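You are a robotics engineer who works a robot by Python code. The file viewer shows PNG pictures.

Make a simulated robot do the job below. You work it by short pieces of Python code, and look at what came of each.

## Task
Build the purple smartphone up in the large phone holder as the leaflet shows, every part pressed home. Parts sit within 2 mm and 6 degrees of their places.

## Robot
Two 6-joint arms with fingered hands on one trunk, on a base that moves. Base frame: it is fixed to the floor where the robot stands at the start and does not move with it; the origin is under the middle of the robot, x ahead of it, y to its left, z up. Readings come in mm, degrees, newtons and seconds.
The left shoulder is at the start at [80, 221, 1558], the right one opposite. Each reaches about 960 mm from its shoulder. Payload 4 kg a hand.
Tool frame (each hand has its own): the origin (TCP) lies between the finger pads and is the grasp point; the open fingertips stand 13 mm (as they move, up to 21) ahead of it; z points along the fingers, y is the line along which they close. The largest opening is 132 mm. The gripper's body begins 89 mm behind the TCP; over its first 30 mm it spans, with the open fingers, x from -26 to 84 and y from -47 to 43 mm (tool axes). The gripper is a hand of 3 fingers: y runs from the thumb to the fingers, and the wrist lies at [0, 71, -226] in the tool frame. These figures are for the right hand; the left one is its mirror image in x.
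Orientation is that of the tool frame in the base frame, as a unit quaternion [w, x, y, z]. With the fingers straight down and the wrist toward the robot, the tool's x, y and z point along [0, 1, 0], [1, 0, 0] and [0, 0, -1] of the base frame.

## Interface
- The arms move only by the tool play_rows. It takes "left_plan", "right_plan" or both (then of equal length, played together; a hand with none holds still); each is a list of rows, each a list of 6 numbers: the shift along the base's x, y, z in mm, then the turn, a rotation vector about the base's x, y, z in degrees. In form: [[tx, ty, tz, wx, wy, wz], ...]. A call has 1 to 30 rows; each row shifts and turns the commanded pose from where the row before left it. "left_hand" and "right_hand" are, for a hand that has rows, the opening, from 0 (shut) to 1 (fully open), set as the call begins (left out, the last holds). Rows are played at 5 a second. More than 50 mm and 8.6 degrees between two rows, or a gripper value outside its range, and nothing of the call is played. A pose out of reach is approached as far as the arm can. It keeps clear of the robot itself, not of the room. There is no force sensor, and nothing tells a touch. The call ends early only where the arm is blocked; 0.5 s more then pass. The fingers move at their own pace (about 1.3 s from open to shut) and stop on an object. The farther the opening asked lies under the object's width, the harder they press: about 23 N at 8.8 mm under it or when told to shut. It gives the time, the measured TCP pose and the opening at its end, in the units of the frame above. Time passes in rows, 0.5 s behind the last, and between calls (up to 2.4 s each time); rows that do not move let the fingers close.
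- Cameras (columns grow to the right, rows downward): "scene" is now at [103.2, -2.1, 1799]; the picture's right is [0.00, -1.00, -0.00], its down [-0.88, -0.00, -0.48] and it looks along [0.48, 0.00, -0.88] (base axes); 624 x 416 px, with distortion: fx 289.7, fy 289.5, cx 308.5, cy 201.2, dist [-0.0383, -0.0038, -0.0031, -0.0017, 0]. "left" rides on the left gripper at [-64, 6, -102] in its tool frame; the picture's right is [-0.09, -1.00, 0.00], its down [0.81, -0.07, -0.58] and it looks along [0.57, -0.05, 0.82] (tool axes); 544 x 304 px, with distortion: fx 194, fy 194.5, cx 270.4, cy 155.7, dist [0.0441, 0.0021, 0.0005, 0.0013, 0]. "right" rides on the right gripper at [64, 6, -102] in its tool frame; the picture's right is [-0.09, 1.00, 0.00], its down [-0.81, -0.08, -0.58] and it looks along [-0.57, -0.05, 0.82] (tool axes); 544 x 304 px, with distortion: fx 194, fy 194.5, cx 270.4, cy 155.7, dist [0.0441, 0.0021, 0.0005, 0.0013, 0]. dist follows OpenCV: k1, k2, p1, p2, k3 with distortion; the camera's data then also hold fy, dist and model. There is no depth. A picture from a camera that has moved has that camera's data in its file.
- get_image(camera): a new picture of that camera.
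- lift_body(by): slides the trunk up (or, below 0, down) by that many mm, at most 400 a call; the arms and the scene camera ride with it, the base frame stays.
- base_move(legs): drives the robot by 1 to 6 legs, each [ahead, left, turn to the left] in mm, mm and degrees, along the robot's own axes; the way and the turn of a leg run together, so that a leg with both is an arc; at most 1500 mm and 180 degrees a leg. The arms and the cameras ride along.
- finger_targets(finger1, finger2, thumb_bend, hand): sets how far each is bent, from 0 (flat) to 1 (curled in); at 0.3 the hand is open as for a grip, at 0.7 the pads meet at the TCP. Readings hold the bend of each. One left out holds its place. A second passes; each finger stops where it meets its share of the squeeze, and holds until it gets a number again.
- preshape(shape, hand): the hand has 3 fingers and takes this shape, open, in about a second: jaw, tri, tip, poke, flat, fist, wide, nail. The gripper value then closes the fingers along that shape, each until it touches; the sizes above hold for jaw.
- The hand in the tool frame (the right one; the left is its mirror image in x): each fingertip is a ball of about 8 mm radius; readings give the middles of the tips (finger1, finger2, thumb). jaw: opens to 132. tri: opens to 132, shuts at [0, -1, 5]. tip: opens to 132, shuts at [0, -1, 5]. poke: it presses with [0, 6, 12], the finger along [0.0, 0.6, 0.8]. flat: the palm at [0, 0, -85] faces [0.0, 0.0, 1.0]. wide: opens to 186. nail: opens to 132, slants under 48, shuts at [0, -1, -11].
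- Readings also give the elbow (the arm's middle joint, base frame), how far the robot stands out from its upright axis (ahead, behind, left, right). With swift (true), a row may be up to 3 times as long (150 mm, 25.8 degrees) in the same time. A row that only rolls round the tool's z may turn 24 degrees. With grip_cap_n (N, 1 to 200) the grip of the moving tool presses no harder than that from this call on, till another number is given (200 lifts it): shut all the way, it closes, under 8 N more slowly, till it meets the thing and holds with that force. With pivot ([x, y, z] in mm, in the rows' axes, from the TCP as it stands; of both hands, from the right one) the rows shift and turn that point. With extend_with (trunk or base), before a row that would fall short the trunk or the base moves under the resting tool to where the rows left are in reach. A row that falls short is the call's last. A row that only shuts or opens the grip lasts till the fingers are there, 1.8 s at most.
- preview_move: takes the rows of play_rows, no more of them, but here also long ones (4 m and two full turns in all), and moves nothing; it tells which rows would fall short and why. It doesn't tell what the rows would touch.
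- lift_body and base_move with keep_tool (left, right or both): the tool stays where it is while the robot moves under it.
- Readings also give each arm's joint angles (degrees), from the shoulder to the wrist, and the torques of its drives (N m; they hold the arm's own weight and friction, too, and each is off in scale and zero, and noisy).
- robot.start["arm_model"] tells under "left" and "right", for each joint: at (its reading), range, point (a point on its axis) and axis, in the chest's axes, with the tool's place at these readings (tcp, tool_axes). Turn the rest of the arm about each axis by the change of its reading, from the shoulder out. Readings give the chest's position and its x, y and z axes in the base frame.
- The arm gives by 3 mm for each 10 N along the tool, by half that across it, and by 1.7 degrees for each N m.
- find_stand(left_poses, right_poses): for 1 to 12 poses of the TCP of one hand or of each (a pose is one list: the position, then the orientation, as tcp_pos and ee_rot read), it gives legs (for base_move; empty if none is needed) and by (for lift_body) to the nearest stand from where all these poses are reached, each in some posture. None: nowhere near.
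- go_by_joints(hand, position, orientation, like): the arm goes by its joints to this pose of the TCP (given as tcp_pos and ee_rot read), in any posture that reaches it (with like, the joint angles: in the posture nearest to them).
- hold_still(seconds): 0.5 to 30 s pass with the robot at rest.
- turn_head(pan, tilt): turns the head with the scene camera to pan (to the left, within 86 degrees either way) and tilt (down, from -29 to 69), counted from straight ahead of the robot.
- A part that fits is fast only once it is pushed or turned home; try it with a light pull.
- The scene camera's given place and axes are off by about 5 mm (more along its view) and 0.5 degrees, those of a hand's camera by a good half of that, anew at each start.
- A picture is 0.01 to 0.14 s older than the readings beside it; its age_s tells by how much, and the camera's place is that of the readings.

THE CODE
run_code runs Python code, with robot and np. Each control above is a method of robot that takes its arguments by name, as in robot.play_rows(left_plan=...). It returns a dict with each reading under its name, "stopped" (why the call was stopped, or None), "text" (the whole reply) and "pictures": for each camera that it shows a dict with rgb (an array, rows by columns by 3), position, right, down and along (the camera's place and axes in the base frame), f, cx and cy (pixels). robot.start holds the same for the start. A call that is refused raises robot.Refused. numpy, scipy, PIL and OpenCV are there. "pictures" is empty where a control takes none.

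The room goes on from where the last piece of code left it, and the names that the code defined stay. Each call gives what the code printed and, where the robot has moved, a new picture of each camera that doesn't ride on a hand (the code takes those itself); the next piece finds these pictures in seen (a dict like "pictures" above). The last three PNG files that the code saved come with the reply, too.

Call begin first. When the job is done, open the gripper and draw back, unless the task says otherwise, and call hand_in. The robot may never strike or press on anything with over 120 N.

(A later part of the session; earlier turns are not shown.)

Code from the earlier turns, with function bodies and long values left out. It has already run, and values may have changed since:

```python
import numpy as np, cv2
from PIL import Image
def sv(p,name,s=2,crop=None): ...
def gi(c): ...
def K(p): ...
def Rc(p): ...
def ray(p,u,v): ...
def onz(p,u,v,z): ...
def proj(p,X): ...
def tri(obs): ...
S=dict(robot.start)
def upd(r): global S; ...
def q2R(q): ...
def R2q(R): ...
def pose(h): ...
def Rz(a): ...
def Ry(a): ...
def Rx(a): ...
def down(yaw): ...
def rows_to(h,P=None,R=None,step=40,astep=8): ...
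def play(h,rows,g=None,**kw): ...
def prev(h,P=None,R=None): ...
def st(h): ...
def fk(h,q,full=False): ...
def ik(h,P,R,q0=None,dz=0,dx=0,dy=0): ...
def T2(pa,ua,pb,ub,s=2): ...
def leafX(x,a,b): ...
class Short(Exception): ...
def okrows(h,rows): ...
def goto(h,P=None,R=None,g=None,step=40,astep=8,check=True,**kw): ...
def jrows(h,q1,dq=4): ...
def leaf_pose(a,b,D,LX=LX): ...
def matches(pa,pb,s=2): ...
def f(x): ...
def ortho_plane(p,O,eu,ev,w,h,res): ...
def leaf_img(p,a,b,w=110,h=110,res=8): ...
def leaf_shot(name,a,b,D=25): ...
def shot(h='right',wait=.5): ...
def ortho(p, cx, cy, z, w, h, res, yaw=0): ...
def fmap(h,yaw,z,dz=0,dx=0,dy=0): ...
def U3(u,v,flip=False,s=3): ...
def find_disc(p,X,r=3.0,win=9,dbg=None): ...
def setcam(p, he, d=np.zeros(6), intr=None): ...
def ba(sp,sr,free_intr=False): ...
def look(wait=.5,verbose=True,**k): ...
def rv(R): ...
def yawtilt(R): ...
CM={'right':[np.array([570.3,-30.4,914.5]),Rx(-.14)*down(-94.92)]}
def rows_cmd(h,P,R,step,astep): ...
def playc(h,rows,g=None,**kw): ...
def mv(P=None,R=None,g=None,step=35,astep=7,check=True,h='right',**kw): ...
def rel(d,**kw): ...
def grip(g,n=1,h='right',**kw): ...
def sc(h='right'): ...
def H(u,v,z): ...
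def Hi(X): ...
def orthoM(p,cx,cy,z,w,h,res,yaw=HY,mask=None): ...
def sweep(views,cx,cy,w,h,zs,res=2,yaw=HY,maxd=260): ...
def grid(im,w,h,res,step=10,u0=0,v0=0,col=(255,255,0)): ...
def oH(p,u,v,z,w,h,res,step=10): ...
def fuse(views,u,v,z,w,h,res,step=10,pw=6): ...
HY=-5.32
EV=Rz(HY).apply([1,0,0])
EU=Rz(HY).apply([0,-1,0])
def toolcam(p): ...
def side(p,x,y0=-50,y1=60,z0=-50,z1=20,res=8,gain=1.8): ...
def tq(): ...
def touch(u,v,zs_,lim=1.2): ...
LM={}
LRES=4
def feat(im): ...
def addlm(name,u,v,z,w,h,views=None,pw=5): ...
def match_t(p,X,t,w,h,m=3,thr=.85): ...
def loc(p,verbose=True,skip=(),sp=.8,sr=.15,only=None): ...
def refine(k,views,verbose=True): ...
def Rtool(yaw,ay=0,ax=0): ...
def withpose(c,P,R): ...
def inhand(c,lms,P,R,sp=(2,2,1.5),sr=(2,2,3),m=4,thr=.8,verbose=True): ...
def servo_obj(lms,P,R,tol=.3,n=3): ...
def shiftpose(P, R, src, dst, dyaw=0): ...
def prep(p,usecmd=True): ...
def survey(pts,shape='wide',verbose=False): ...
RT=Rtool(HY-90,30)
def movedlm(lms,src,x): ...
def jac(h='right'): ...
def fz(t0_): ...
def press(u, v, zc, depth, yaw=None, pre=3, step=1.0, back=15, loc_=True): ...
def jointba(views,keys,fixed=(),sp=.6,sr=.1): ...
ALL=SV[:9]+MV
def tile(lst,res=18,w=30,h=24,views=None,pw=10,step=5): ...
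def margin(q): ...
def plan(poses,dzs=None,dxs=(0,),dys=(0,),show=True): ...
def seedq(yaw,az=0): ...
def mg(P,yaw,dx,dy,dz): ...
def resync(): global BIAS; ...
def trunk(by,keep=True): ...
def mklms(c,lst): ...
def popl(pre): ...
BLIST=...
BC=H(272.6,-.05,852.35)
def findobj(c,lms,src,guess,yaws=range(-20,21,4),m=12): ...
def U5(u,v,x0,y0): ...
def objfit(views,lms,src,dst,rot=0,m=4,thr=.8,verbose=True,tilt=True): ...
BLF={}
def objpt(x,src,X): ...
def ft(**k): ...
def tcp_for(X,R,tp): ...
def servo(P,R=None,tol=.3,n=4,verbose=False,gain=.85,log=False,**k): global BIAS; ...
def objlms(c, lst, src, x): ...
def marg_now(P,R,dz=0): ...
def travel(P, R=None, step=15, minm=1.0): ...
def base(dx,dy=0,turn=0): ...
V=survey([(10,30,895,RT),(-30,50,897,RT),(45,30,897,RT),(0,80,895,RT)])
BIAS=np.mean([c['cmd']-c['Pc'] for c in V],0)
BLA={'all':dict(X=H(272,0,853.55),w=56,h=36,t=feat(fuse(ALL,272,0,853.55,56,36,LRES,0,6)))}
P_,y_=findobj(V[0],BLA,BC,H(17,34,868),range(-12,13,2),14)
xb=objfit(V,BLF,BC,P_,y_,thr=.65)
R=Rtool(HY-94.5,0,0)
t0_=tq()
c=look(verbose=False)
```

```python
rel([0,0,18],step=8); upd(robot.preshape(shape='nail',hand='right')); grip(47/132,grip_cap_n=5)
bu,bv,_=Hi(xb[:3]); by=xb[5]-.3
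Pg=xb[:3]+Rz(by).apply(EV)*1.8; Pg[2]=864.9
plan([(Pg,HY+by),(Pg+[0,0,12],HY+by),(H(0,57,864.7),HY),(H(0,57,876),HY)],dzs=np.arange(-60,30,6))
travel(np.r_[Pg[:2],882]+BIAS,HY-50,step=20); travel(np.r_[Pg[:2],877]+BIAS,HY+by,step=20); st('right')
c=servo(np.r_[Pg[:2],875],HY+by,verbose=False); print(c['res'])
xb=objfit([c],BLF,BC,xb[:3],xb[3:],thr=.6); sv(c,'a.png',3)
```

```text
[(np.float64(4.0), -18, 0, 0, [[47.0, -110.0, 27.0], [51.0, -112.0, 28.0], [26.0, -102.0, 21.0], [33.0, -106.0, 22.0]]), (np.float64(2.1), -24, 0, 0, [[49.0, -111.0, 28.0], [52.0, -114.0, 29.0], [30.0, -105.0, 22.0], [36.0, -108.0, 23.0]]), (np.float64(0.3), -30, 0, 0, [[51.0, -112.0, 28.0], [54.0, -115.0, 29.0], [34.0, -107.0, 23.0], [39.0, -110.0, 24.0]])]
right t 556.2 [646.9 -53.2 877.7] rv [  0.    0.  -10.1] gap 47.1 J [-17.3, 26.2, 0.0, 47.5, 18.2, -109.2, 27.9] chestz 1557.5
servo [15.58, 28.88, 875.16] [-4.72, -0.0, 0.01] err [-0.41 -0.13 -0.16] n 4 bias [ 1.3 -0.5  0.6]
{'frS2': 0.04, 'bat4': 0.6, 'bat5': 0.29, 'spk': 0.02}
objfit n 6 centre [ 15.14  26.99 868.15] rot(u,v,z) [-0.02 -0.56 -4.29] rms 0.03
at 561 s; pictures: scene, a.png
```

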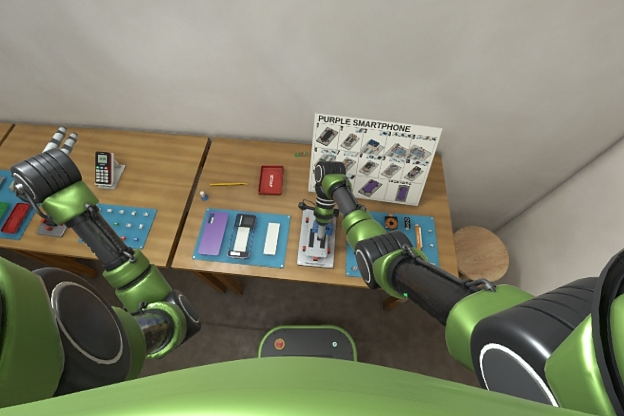

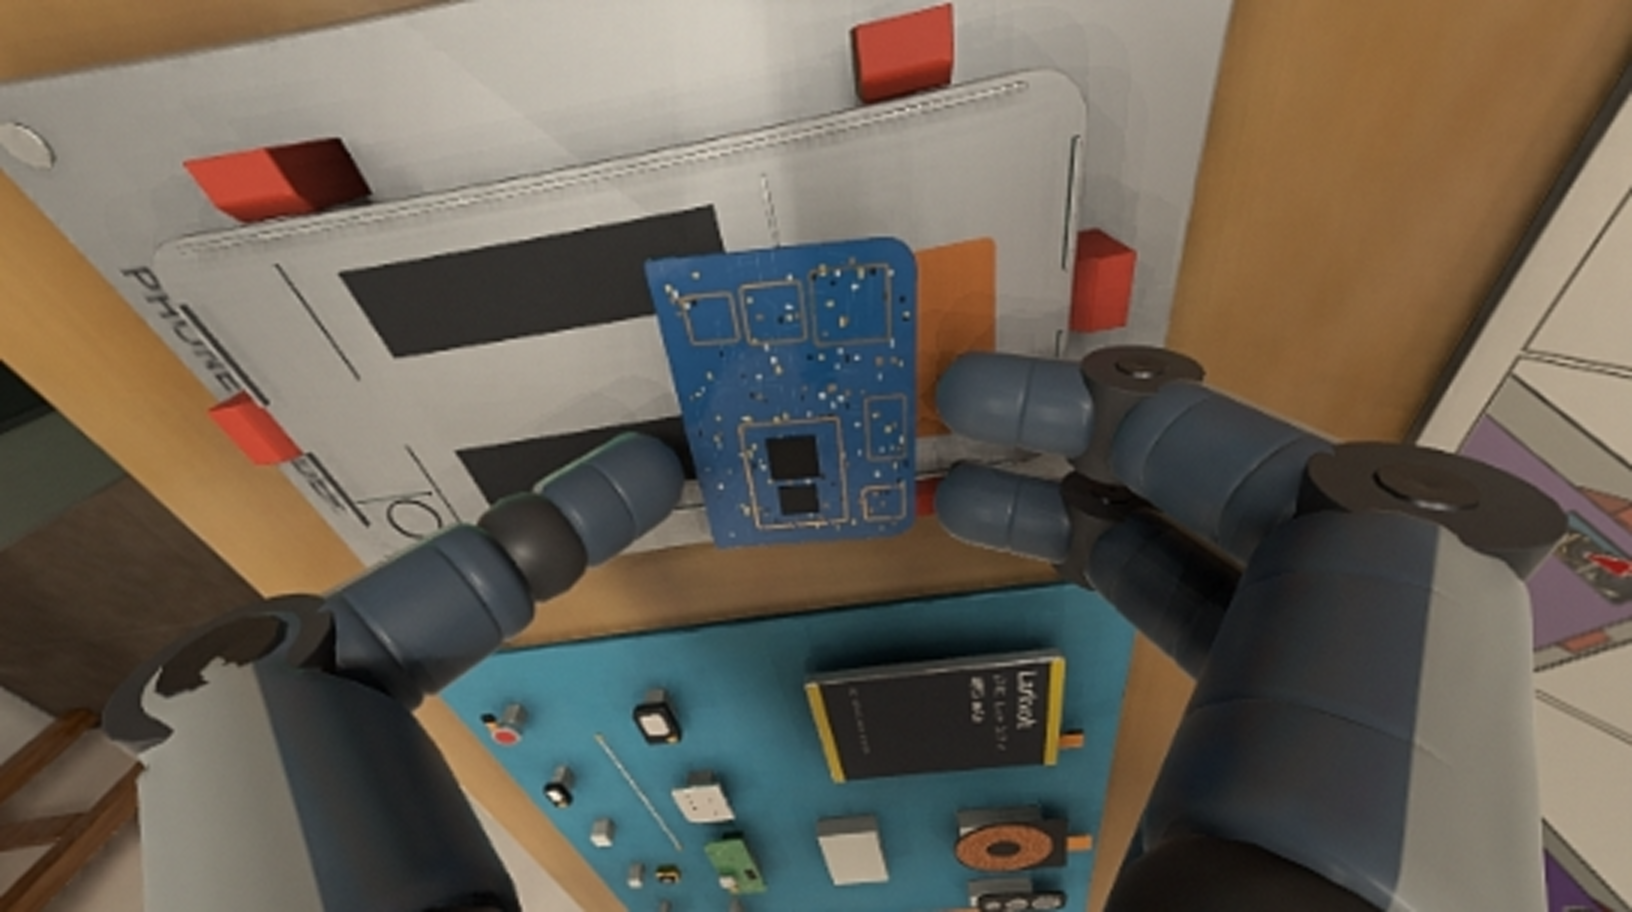

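```python
xV=objfit(V,BLF,BC,xb[:3],xb[3:],thr=.65)
LM.update({'tmp'+k:v for k,v in movedlm(BLF,BC,xV).items()}); 
def match_t(p,X,t,w,h,m=3,thr=.8):
    uv=proj(p,[X+a*EU*w/2+b*EV*h/2 for a in(-1,1) for b in(-1,1)])
    if uv[:,0].min()<2 or uv[:,0].max()>541 or uv[:,1].min()<2 or uv[:,1].max()>301: return None
    g=feat(ortho(p,X[0],X[1],X[2],w+2*m,h+2*m,LRES,HY))
    r=cv2.matchTemplate(g,t,cv2.TM_CCOEFF_NORMED); _,mx,_,(i,j)=cv2.minMaxLoc(r)
    if mx<thr or i in(0,r.shape[1]-1) or j in (0,r.shape[0]-1): return None
    di=(r[j,i-1]-r[j,i+1])/(2*(r[j,i-1]-2*mx+r[j,i+1])); dj=(r[j-1,i]-r[j+1,i])/(2*(r[j-1,i]-2*mx+r[j+1,i]))
    Y=X+EU*((i+di)/LRES-m)-EV*((j+dj)/LRES-m)
    return proj(p,Y)[0],mx,Y
c=loc(c); popl('tmp')
LM.update(mklms(c,[('kfA1',-42.5,54,868.4,13,17),('kfA2',-42.5,-54,868.4,13,17),('kfA3',0,87,868.4,17,12),('kfA4',-27.7,-50,867,8,8),('kfA5',-27.7,19.7,867,8,8),('kfA6',-11,-50,867,8,8),('kfA7',-33,76,867,12,12)]))
Pg=xV[:3]+Rz(by).apply(EV)*1.8; Pg[2]=864.9
rel([0,0,-7],step=3); c=servo(Pg+[0,0,3],HY+by); rel([0,0,-3],step=1.5); cg=look(); print(Hi(cg['Pc']))
BL,qg=objlms(cg,BLIST,BC,xV)
for w in (41.5,37.5):
    grip(w/132,2); c=look(verbose=False); ci=inhand(c,BL,qg['Pc'],qg['Rcor'],sp=(3,3,3),sr=(6,6,4),thr=.7); print(Hi(c['Pc']).round(2)); sc()
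sv(c,'a.png',3)
```

```text
objfit n 16 centre [ 15.61  26.69 868.17] rot(u,v,z) [ 0.02 -0.63 -4.42] rms 0.1
loc {'frS2': 0.24, 'bat1': 0.16, 'bat2': 0.08, 'bat4': 0.43, 'bat5': 0.46, 'spk': 0.07, 'tmpb4': 0.3} d [ 0.3   0.11 -0.11  0.03 -0.21 -0.03]
servo [15.83, 28.55, 867.82] [-4.76, 0.01, -0.26] err [-0.06  0.08  0.08] n 13 bias [ 1.5 -0.4  0.8]
loc {'frS2': 0.25, 'bat1': 0.18, 'bat2': 0.06, 'bat4': 0.22, 'bat5': 0.55, 'spk': 0.1, 'kfA2': 0.1, 'kfA3': 0.83, 'kfA4': 0.05, 'kfA5': 0.07, 'kfA6': 0.07, 'kfA7': 0.08} d [-0.13  0.02  0.37  0.04 -0.17 -0.06]
[ 16.00051629  28.50587183 865.40959275]
inhand {'b1': 0.02, 'b2': 0.02, 'b3': 0.03, 'b4': 0.02, 'b5': 0.04, 'b6': 0.01} d [ 0.1   0.02 -0.04 -0.01 -0.13  0.01]
[ 15.99  28.62 865.37]
t 565.2 cmd [648.3 -54.8 865.7] [-9.9 -0.1  0.1] read-cmd [-0.5 -0.2  0.7] gap 41.3 tips [[12.6, 29.2, -11.0], [-11.5, 27.4, -11.8], [0.4, -30.0, -12.2]] bend [0.61, 0.62, 0.48]
inhand {'b1': 0.02, 'b2': 0.02, 'b3': 0.02, 'b4': 0.03, 'b5': 0.03, 'b6': 0.01} d [ 0.89 -0.05 -0.3   0.67  1.27 -0.04]
[ 15.96  28.77 865.58]
t 566.5 cmd [648.3 -54.8 865.7] [-9.9 -0.1  0.1] read-cmd [-0.4 -0.2  1.1] gap 36.7 tips [[12.7, 27.1, -9.9], [-11.5, 26.9, -10.1], [0.5, -28.4, -12.0]] bend [0.63, 0.63, 0.48]
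at 567 s; pictures: scene, a.png
```

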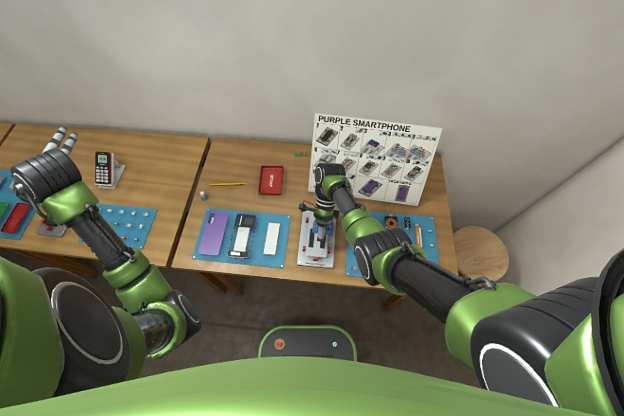

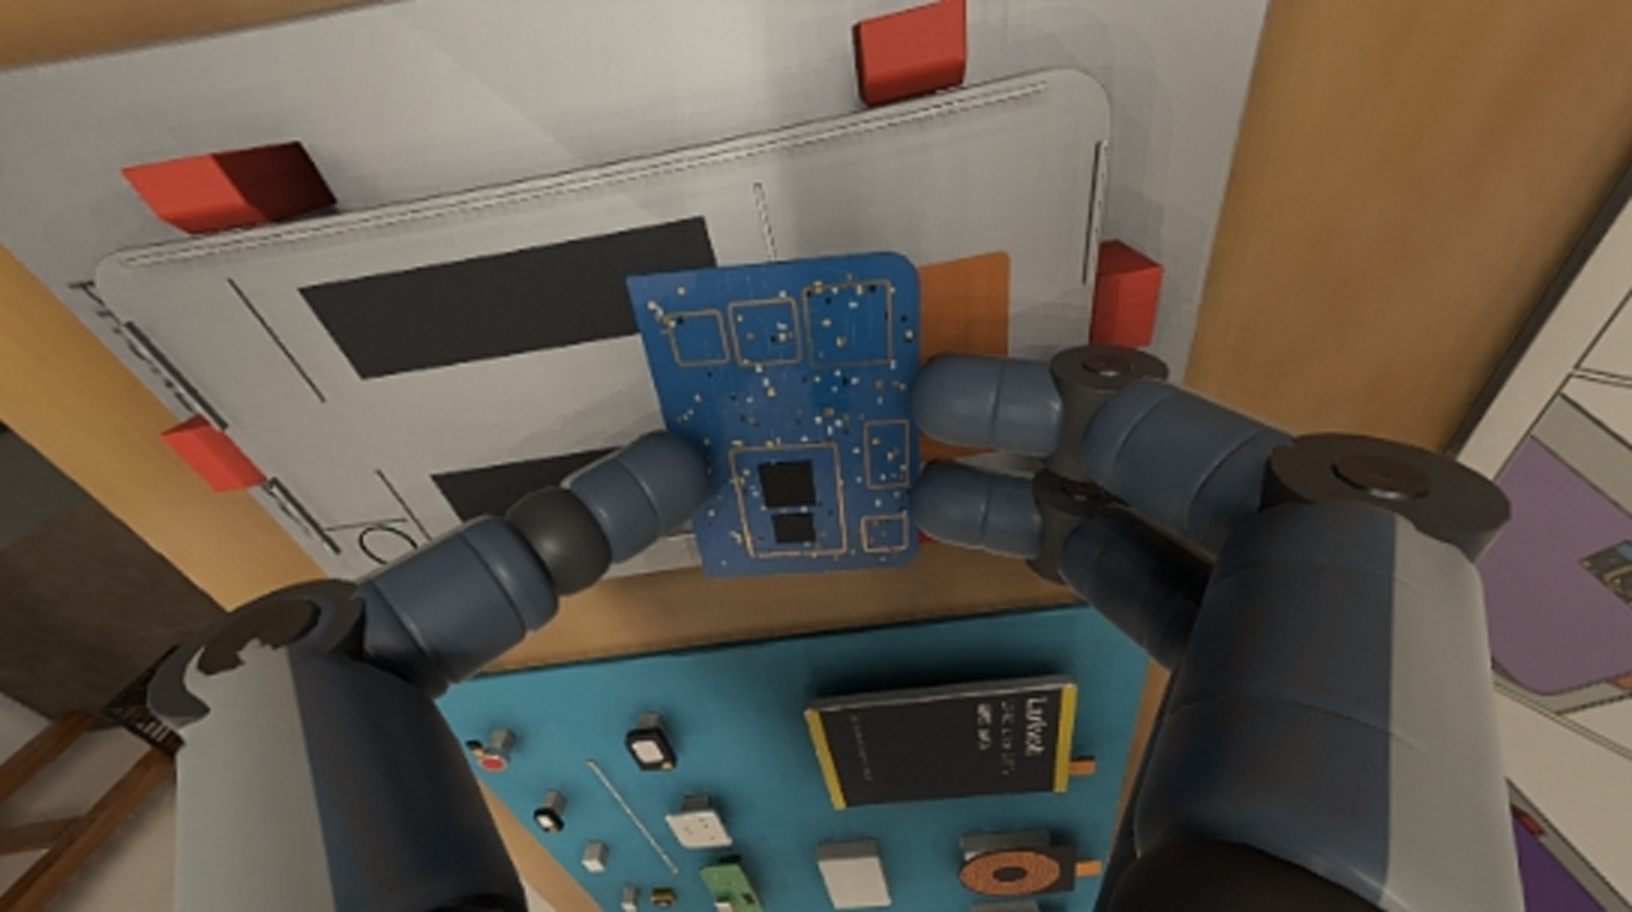

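```python
popl('kfA3'); popl('kfA1')
rel([0,0,2.5],step=1.5); c=look(verbose=False); ci=inhand(c,BL,qg['Pc'],qg['Rcor'],sp=(3,3,3),sr=(6,6,4),thr=.7)
def held(c,ci,src):
    T=c['Rcor']*ci['Rcor'].inv(); X=c['Pc']+T.apply(src-ci['Pc']); w=np.degrees(T.as_rotvec())
    print('held at',Hi(X).round(2),'rot(u,v,z)',np.array([w@EU,w@EV,w[2]]).round(2),'tcp',Hi(c['Pc']).round(2),c['nfid']); return X,w
def bring(c,ci,src,dst,yaw,step=4,keepz=True):
    X,w=held(c,ci,src); T=Rz(yaw-w[2]); d=np.array(dst)+T.apply(c['Pc']-X)-c['Pc']
    if keepz: d[2]=0
    mv(CM['right'][0]+d,T*CM['right'][1],step=step,astep=2)
bring(c,ci,BC,H(.15,34,869),.3)
c=look(verbose=False); ci=inhand(c,BL,qg['Pc'],qg['Rcor'],sp=(3,3,3),sr=(6,6,4),thr=.7); held(c,ci,BC)
trunk(-20)
c=look(verbose=False); ci=inhand(c,BL,qg['Pc'],qg['Rcor'],sp=(3,3,3),sr=(6,6,4),thr=.7); held(c,ci,BC); sc()
```

```text
inhand {'b1': 0.03, 'b2': 0.05, 'b3': 0.08, 'b4': 0.03, 'b5': 0.1, 'b6': 0.02} d [ 1.01 -0.29  1.73  0.02 -0.17 -0.32]
held at [ 15.44  25.97 868.1 ] rot(u,v,z) [-0.2  -0.7  -4.08] tcp [ 16.07  28.8  867.06] 10
inhand {} d [0. 0. 0. 0. 0. 0.]
held at [  0.58  35.03 869.96] rot(u,v,z) [-0.1  -0.89  0.06] tcp [  0.84  36.86 867.2 ] 9
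trunk 1557.5 -> 1539.6 read-cmd [-1.   0.5 -0.2]
inhand {} d [0. 0. 0. 0. 0. 0.]
held at [  0.72  35.1  870.44] rot(u,v,z) [-0.08 -0.88  0.04] tcp [  0.98  36.93 867.68] 10
t 571.4 cmd [657.8 -40.1 868.2] [-5.5 -0.1  0.1] read-cmd [-0.9  0.5 -0.3] gap 36.9 tips [[12.7, 27.1, -9.9], [-12.5, 27.8, -11.6], [-0.1, -26.9, -12.5]] bend [0.63, 0.63, 0.48]
at 571 s; pictures: scene
```

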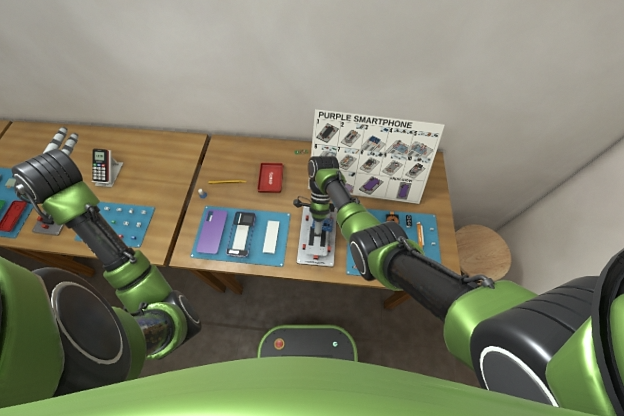

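```python
sv(c,'a.png',3); P_,y_=findobj(c,BLA,BC,H(10,30,868),range(-20,21,2),14); xb=objfit([c],BLF,BC,P_,y_,thr=.6)
```

```text
findobj 0.83 -6 [ 14.2  33.8 868. ]
objfit n 6 centre [ 14.06  33.93 868.11] rot(u,v,z) [ 0.02 -0.79 -6.2 ] rms 0.03
at 571 s; pictures: a.png
```

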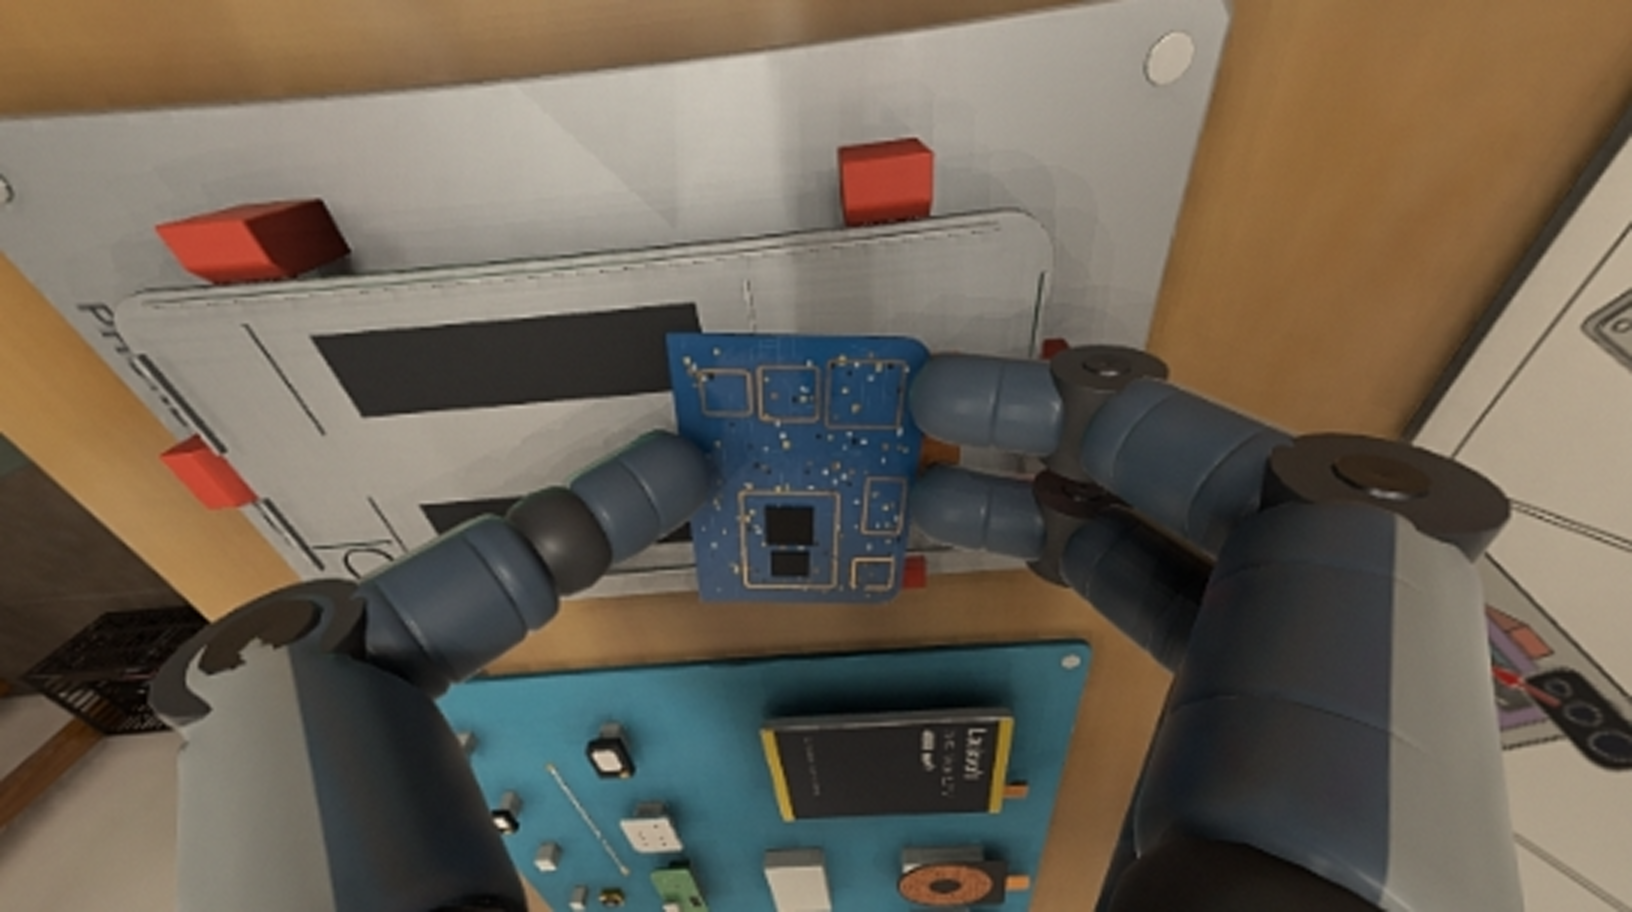

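```python
rel([0,0,14],step=5); trunk(15); travel(H(25,30,885)+BIAS,HY-90,step=20); grip(30/132,2,grip_cap_n=200)
R=Rtool(HY-90-3,0,6)
NF=lambda: np.array([0,np.mean(np.array(S['right_fingertips'])[:2,1])-4.0,-2.0])
NT=lambda: np.array([0,S['right_fingertips'][2][1]+1.5,-2.0])
nf=NF(); print(nf)
P=tcp_for(H(55,29,868.7),R,nf); mv(P+[0,0,10]+BIAS,R); c=servo(P+[0,0,10],R); print(c['res'])
xb=objfit([c],BLF,BC,xb[:3],xb[3:],thr=.6)
rel([0,0,-10],step=3); c=servo(P,R); sv(c,'a.png',3)
```

```text
trunk 1539.6 -> 1552.2 read-cmd [-0.3 -0.8 -0.6]
[ 0.   18.95 -2.  ]
servo [36.07, 29.77, 878.95] [-92.81, 5.78, -0.9] err [ 0.24  0.08 -0.26] n 12 bias [ 1.2 -0.3  0.4]
{'rBL': 0.3, 'lTR': 0.2, 'frS1': 0.05, 'frS2': 0.03, 'frR': 0.09, 'fris1': 0.35, 'fris2': 0.76, 'bat2': 0.13, 'kfA2': 0.45, 'kfA4': 0.17, 'kfA5': 0.16, 'kfA6': 0.25}
objfit n 4 centre [ 14.02  33.77 867.77] rot(u,v,z) [-0.18  0.03 -6.64] rms 0.04
servo [36.31, 29.64, 868.5] [-93.37, 6.07, -0.75] err [0.39 0.3  0.19] n 10 bias [ 1.6 -0.5  0.4]
at 589 s; pictures: scene, a.png
```

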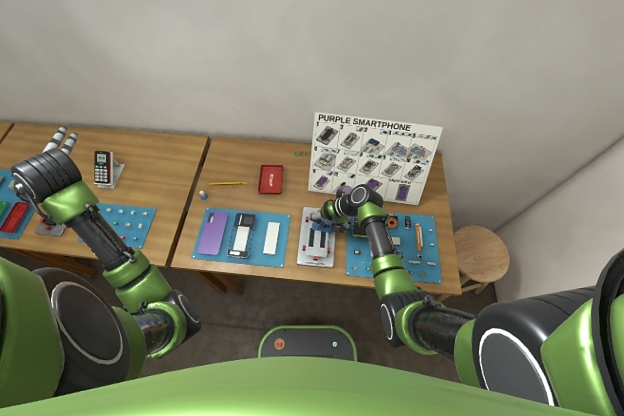

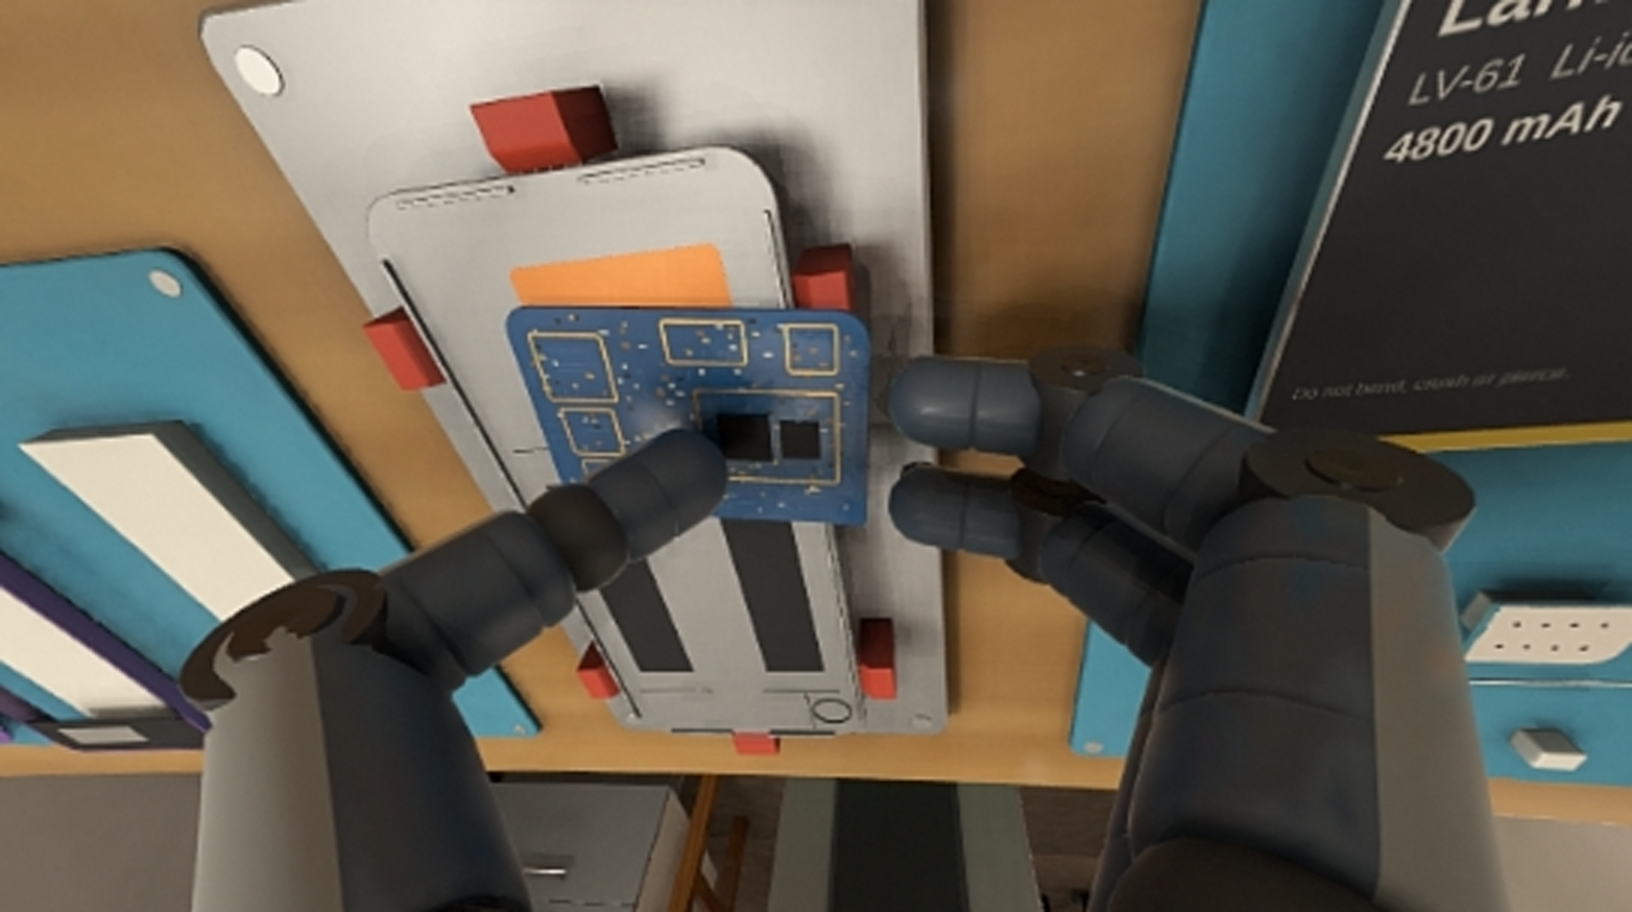

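```python
popl('kfA')
def track(c,x,lms,src,big,m=8,dy=6):
    P_,y_=findobj(c,big,src,x[:3],np.arange(x[5]-dy,x[5]+dy+.1,2),m); r=objfit([c],lms,src,P_,np.r_[x[3:5],y_],thr=.6); return r
BLB={'all':dict(X=H(272,12,853.55),w=60,h=18,t=feat(fuse(ALL,272,12,853.55,60,18,LRES,0,6)))}
R=Rtool(HY-90,0,6)
for u in (46,41,37.5):
    mv(tcp_for(H(u,30,868.5),R,nf)+BIAS,R,step=2.5,astep=1.5); c=look(verbose=False); print('nail',Hi(c['Pc']+c['Rcor'].apply(nf)).round(2))
    xb=track(c,xb,BLF,BC,BLB)
sv(c,'a.png',3)
```

```text
nail [ 45.8   29.99 869.43]
findobj 0.69 -6.637196554690679 [ 14.   33.8 867.8]
objfit n 4 centre [ 14.14  33.93 868.29] rot(u,v,z) [-0.28 -0.59 -6.37] rms 0.07
nail [ 41.24  30.56 869.35]
findobj 0.63 -6.368088490707102 [ 14.2  34.2 868.3]
objfit n 3 centre [ 14.12  33.97 868.24] rot(u,v,z) [ 0.51 -0.46 -6.72] rms 0.01
nail [ 37.44  29.8  868.98]
findobj 0.58 -6.722510365620124 [ 14.1  34.  868.2]
objfit n 2 centre [ 14.16  33.76 868.05] rot(u,v,z) [ 0.49 -0.47 -6.72] rms 0.0
at 593 s; pictures: scene, a.png
```

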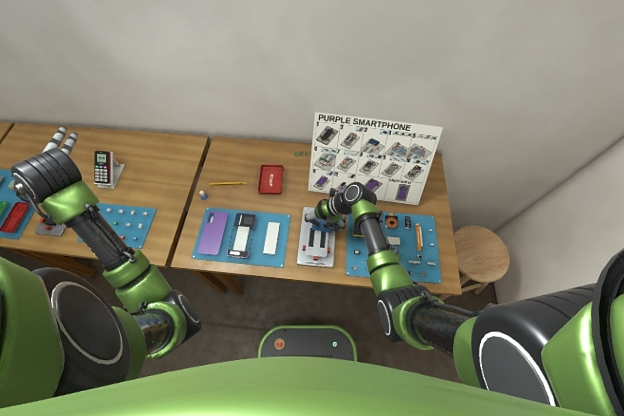

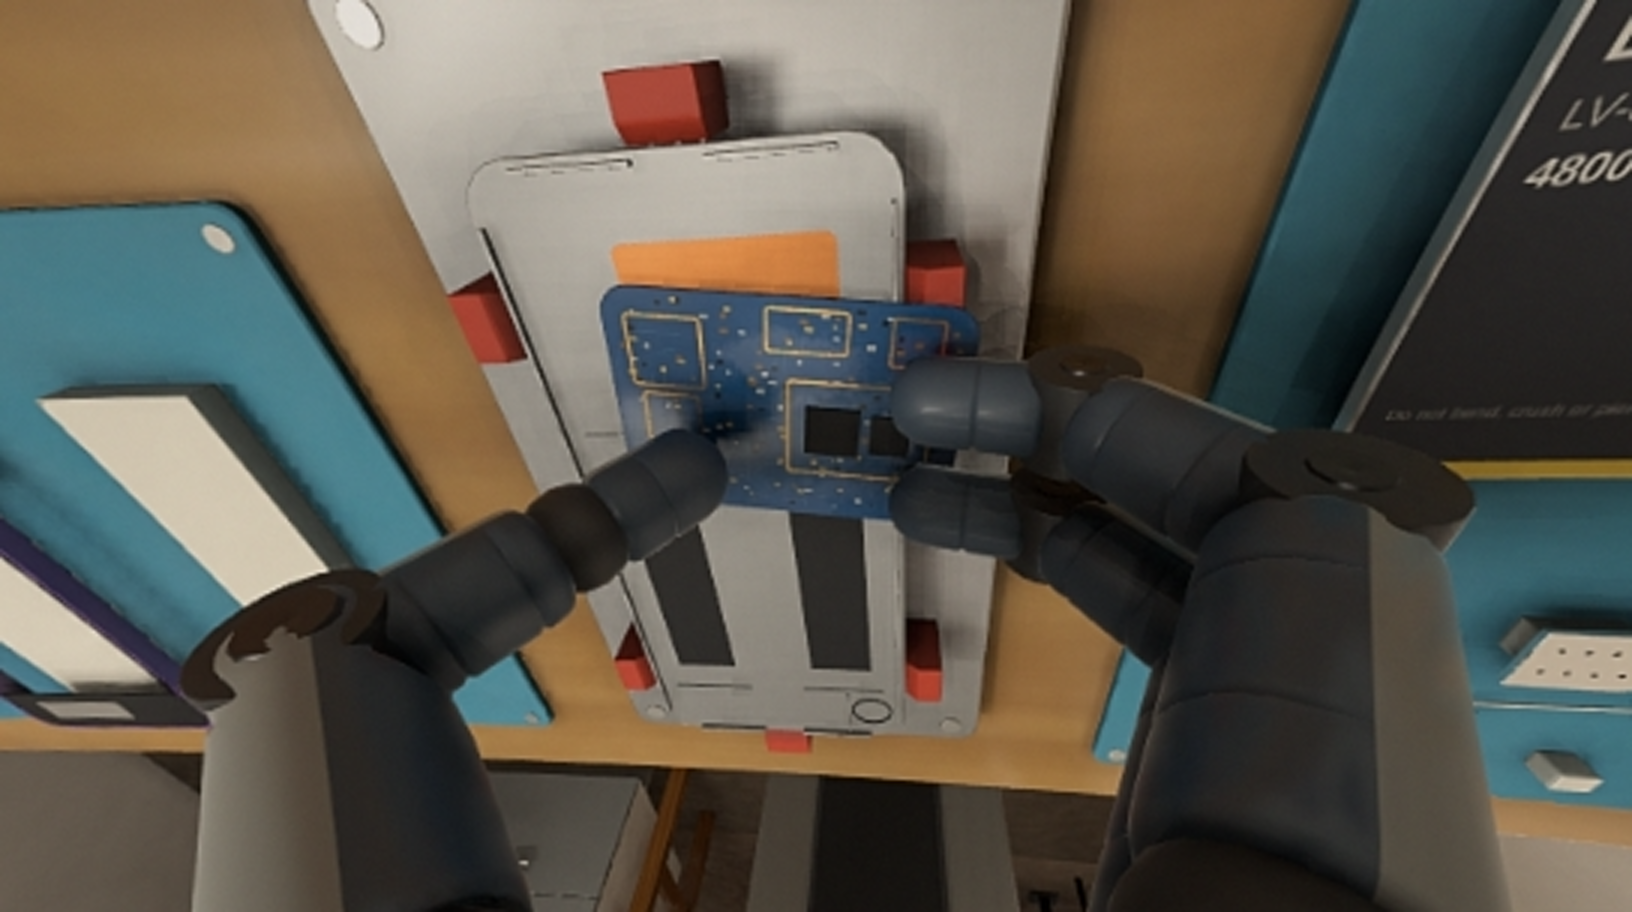

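```python
rel([0,0,4],step=2); mv(tcp_for(H(58,27,872),R,nf)+BIAS,R,step=6); mv(tcp_for(H(58,27,865.7),R,nf)+BIAS,R,step=3)
for u in (49,45,42):
    mv(tcp_for(H(u,27,865.7),R,nf)+BIAS,R,step=2.5,astep=1.5); c=look(verbose=False); print('nail',Hi(c['Pc']+c['Rcor'].apply(nf)).round(2))
    xb=track(c,xb,BLF,BC,BLB)
sv(c,'a.png',3)
```

```text
nail [ 49.04  27.01 866.1 ]
findobj 0.78 -6.723659816012969 [ 12.9  33.9 868.1]
objfit n 3 centre [ 12.82  33.74 867.91] rot(u,v,z) [-0.55 -0.08 -6.53] rms 0.01
nail [ 44.88  27.36 866.12]
findobj 0.72 -6.530777914981311 [  8.5  33.7 867.9]
objfit n 3 centre [  8.69  33.55 867.93] rot(u,v,z) [-0.8   0.07 -5.93] rms 0.0
nail [ 42.21  26.94 866.48]
findobj 0.75 -5.927986676611194 [  6.6  33.3 867.9]
objfit n 4 centre [  6.65  33.41 868.08] rot(u,v,z) [ 0.04 -0.45 -5.55] rms 0.08
at 601 s; pictures: scene, a.png
```

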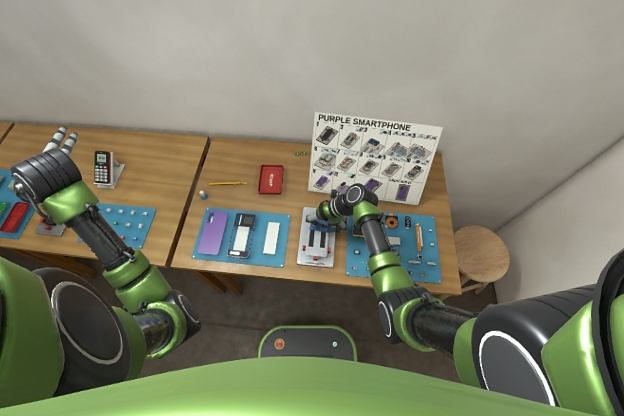

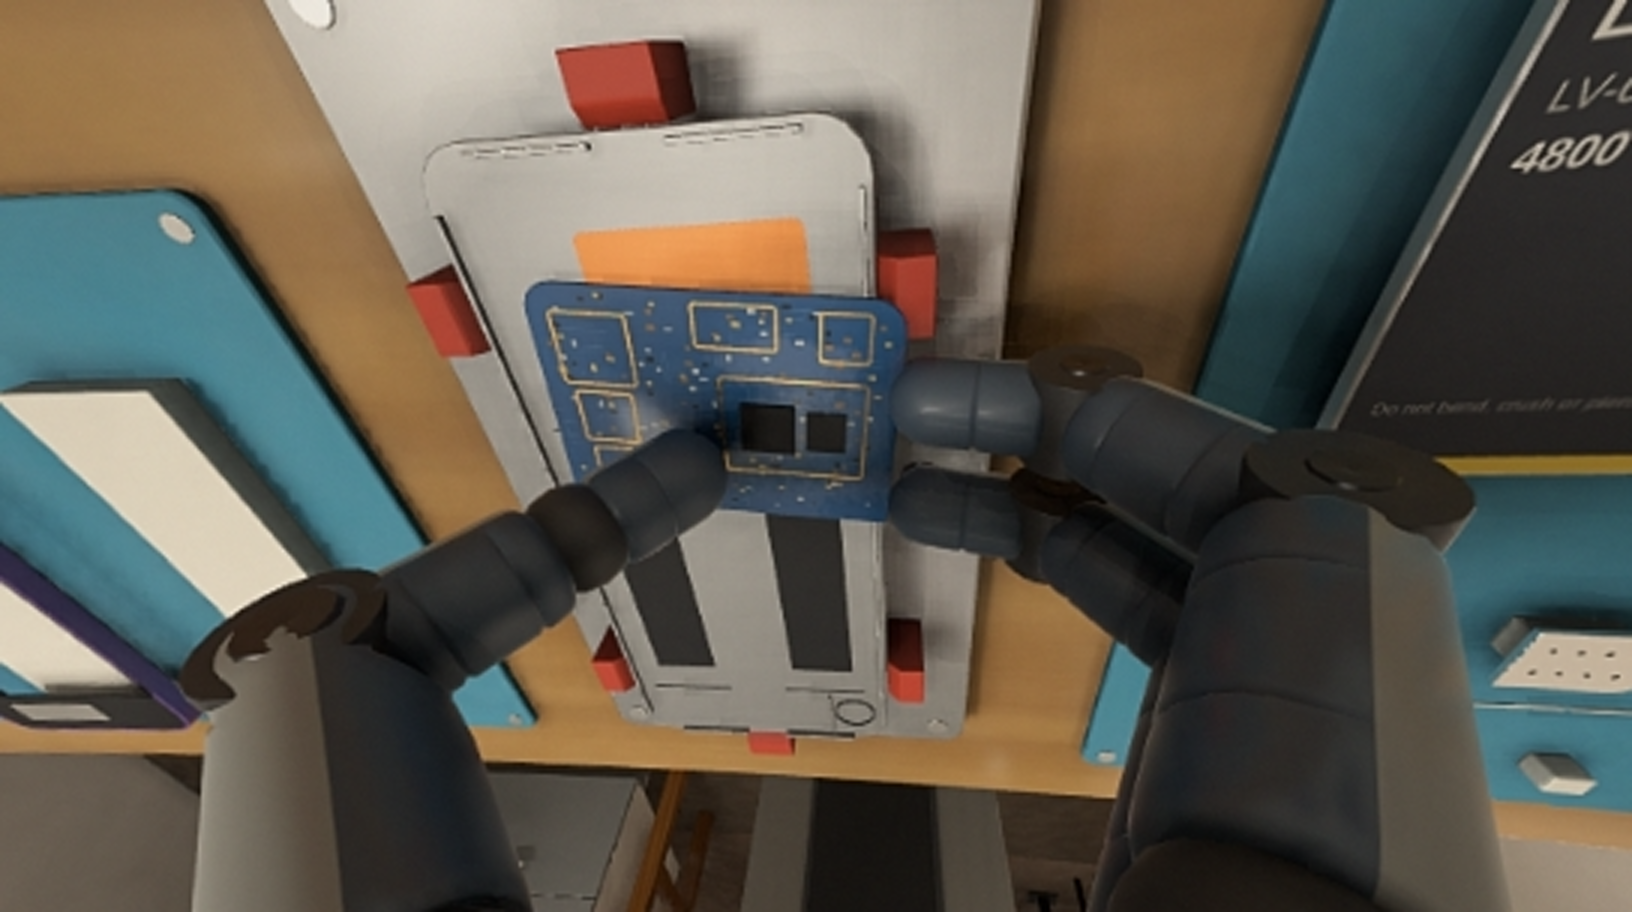

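```python
for u,v,z in ((43,29.5,866.6),(39,29.5,866.8),(37,29.5,867.4)):
    mv(tcp_for(H(u,v,z-.4),R,nf)+BIAS,R,step=2,astep=1.5); c=look(verbose=False); print('nail',Hi(c['Pc']+c['Rcor'].apply(nf)).round(2),np.array(S['right_fingertips'])[:,1:].ravel())
    xb=track(c,xb,BLF,BC,BLB)
sv(c,'a.png',3)
```

```text
nail [ 43.35  29.25 866.72] [ 22.8 -11.5  23.1 -11.  -24.5 -11.8]
findobj 0.69 -5.546871263726974 [  6.4  33.7 868.1]
objfit n 3 centre [  6.2   33.49 867.92] rot(u,v,z) [-0.76 -0.09 -5.45] rms 0.01
nail [ 39.1   29.64 866.57] [ 22.8 -11.5  23.1 -11.  -24.5 -11.8]
findobj 0.64 -5.450840601185819 [  3.6  33.  867.9]
objfit n 4 centre [  3.78  33.17 868.3 ] rot(u,v,z) [ 0.02 -0.86 -4.61] rms 0.1
nail [ 37.23  29.22 866.72] [ 23.4 -11.2  23.1 -11.  -24.5 -11.8]
findobj 0.65 -4.61063407899802 [  2.   32.8 868.3]
objfit n 4 centre [  1.96  32.8  868.18] rot(u,v,z) [ 0.19 -0.86 -4.27] rms 0.11
at 604 s; pictures: scene, a.png
```

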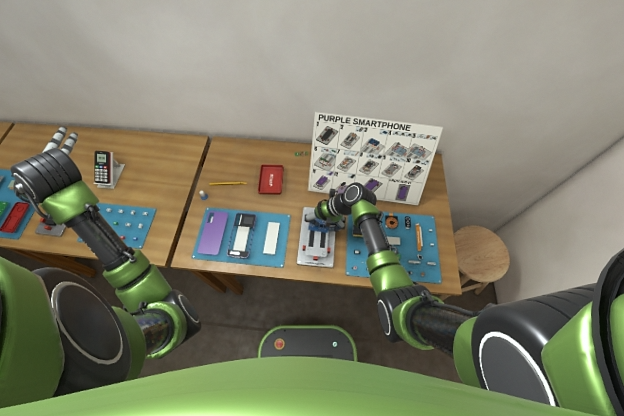

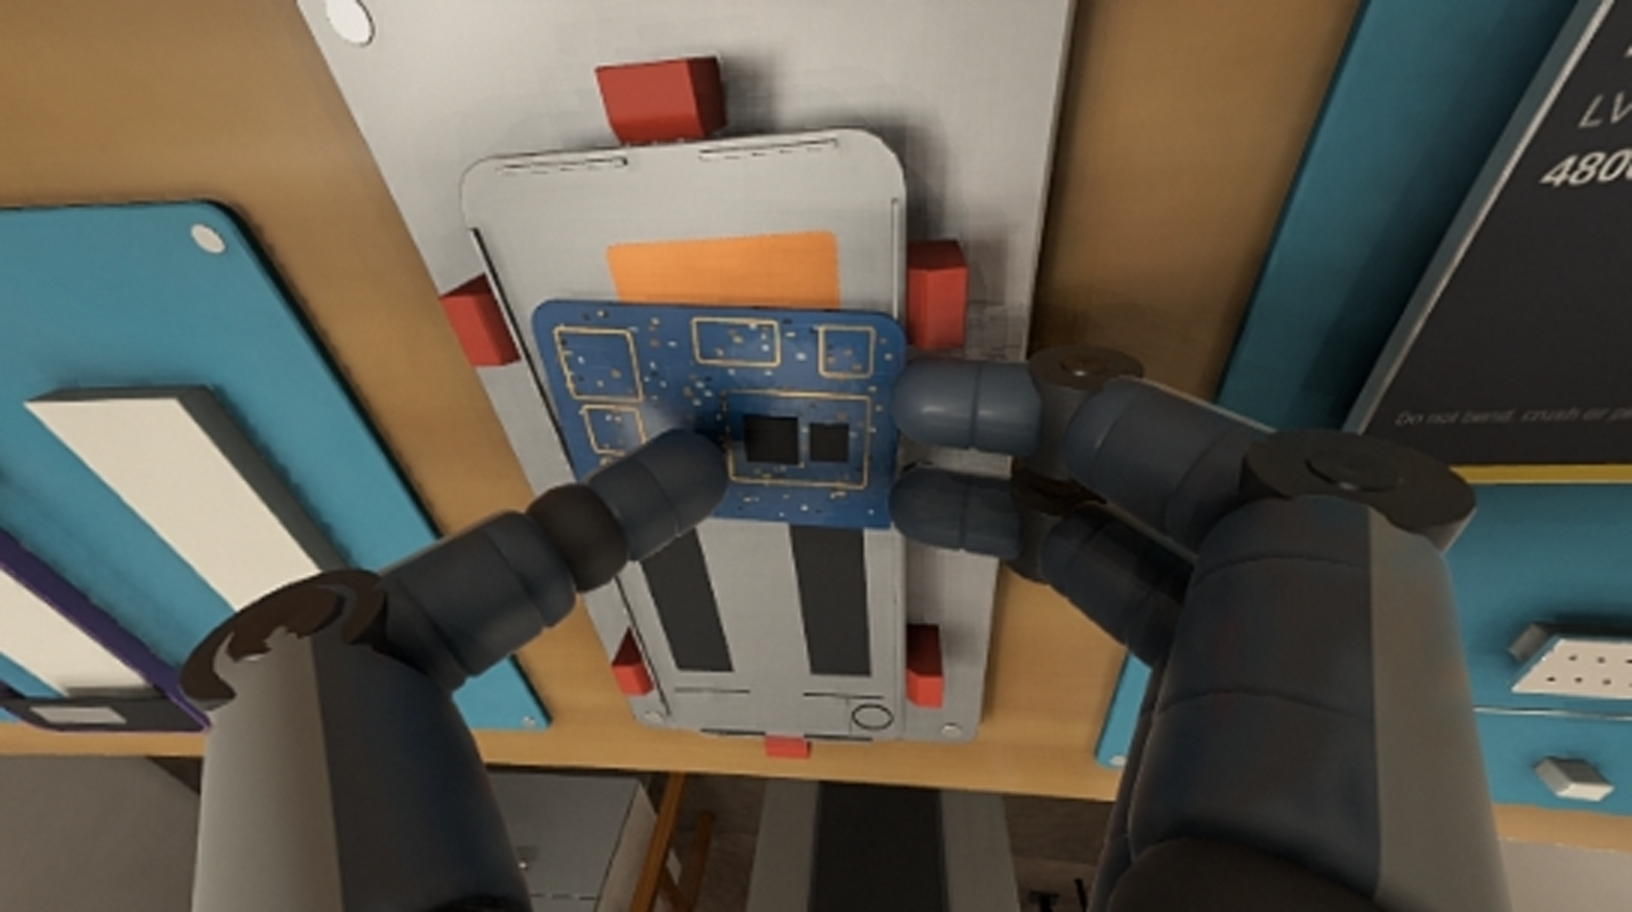

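```python
for u,v,z in ((37.4,29.5,868.3),(35.6,29.5,868.2),(34.3,29.5,868.0)):
    mv(tcp_for(H(u,v,z-.4),R,nf)+BIAS,R,step=1.5,astep=1.5); c=look(verbose=False); print('nail',Hi(c['Pc']+c['Rcor'].apply(nf)).round(2),np.array(S['right_fingertips'])[:,1:].ravel())
    xb=track(c,xb,BLF,BC,BLB)
sv(c,'a.png',3)
```

```text
nail [ 37.65  29.4  868.16] [ 23.2 -11.1  23.1 -11.  -24.5 -11.8]
findobj 0.58 -4.269691852868444 [  1.7  32.6 868.2]
objfit n 4 centre [  1.94  32.93 868.94] rot(u,v,z) [ 0.01 -1.98 -4.16] rms 0.1
nail [ 36.05  29.24 868.46] [ 24.   -9.9  23.1 -11.  -24.5 -11.8]
findobj 0.59 -4.157469188819579 [  1.4  32.2 868.9]
objfit n 4 centre [  1.53  32.43 869.19] rot(u,v,z) [ 0.11 -2.62 -3.1 ] rms 0.08
nail [ 34.79  29.21 868.03] [ 23.5  -9.3  22.7  -9.7 -24.5 -11.8]
findobj 0.54 -1.0994562195404516 [  1.   31.7 869.2]
objfit n 4 centre [  0.57  31.34 868.66] rot(u,v,z) [-0.33 -1.81 -0.96] rms 0.07
at 608 s; pictures: scene, a.png
```

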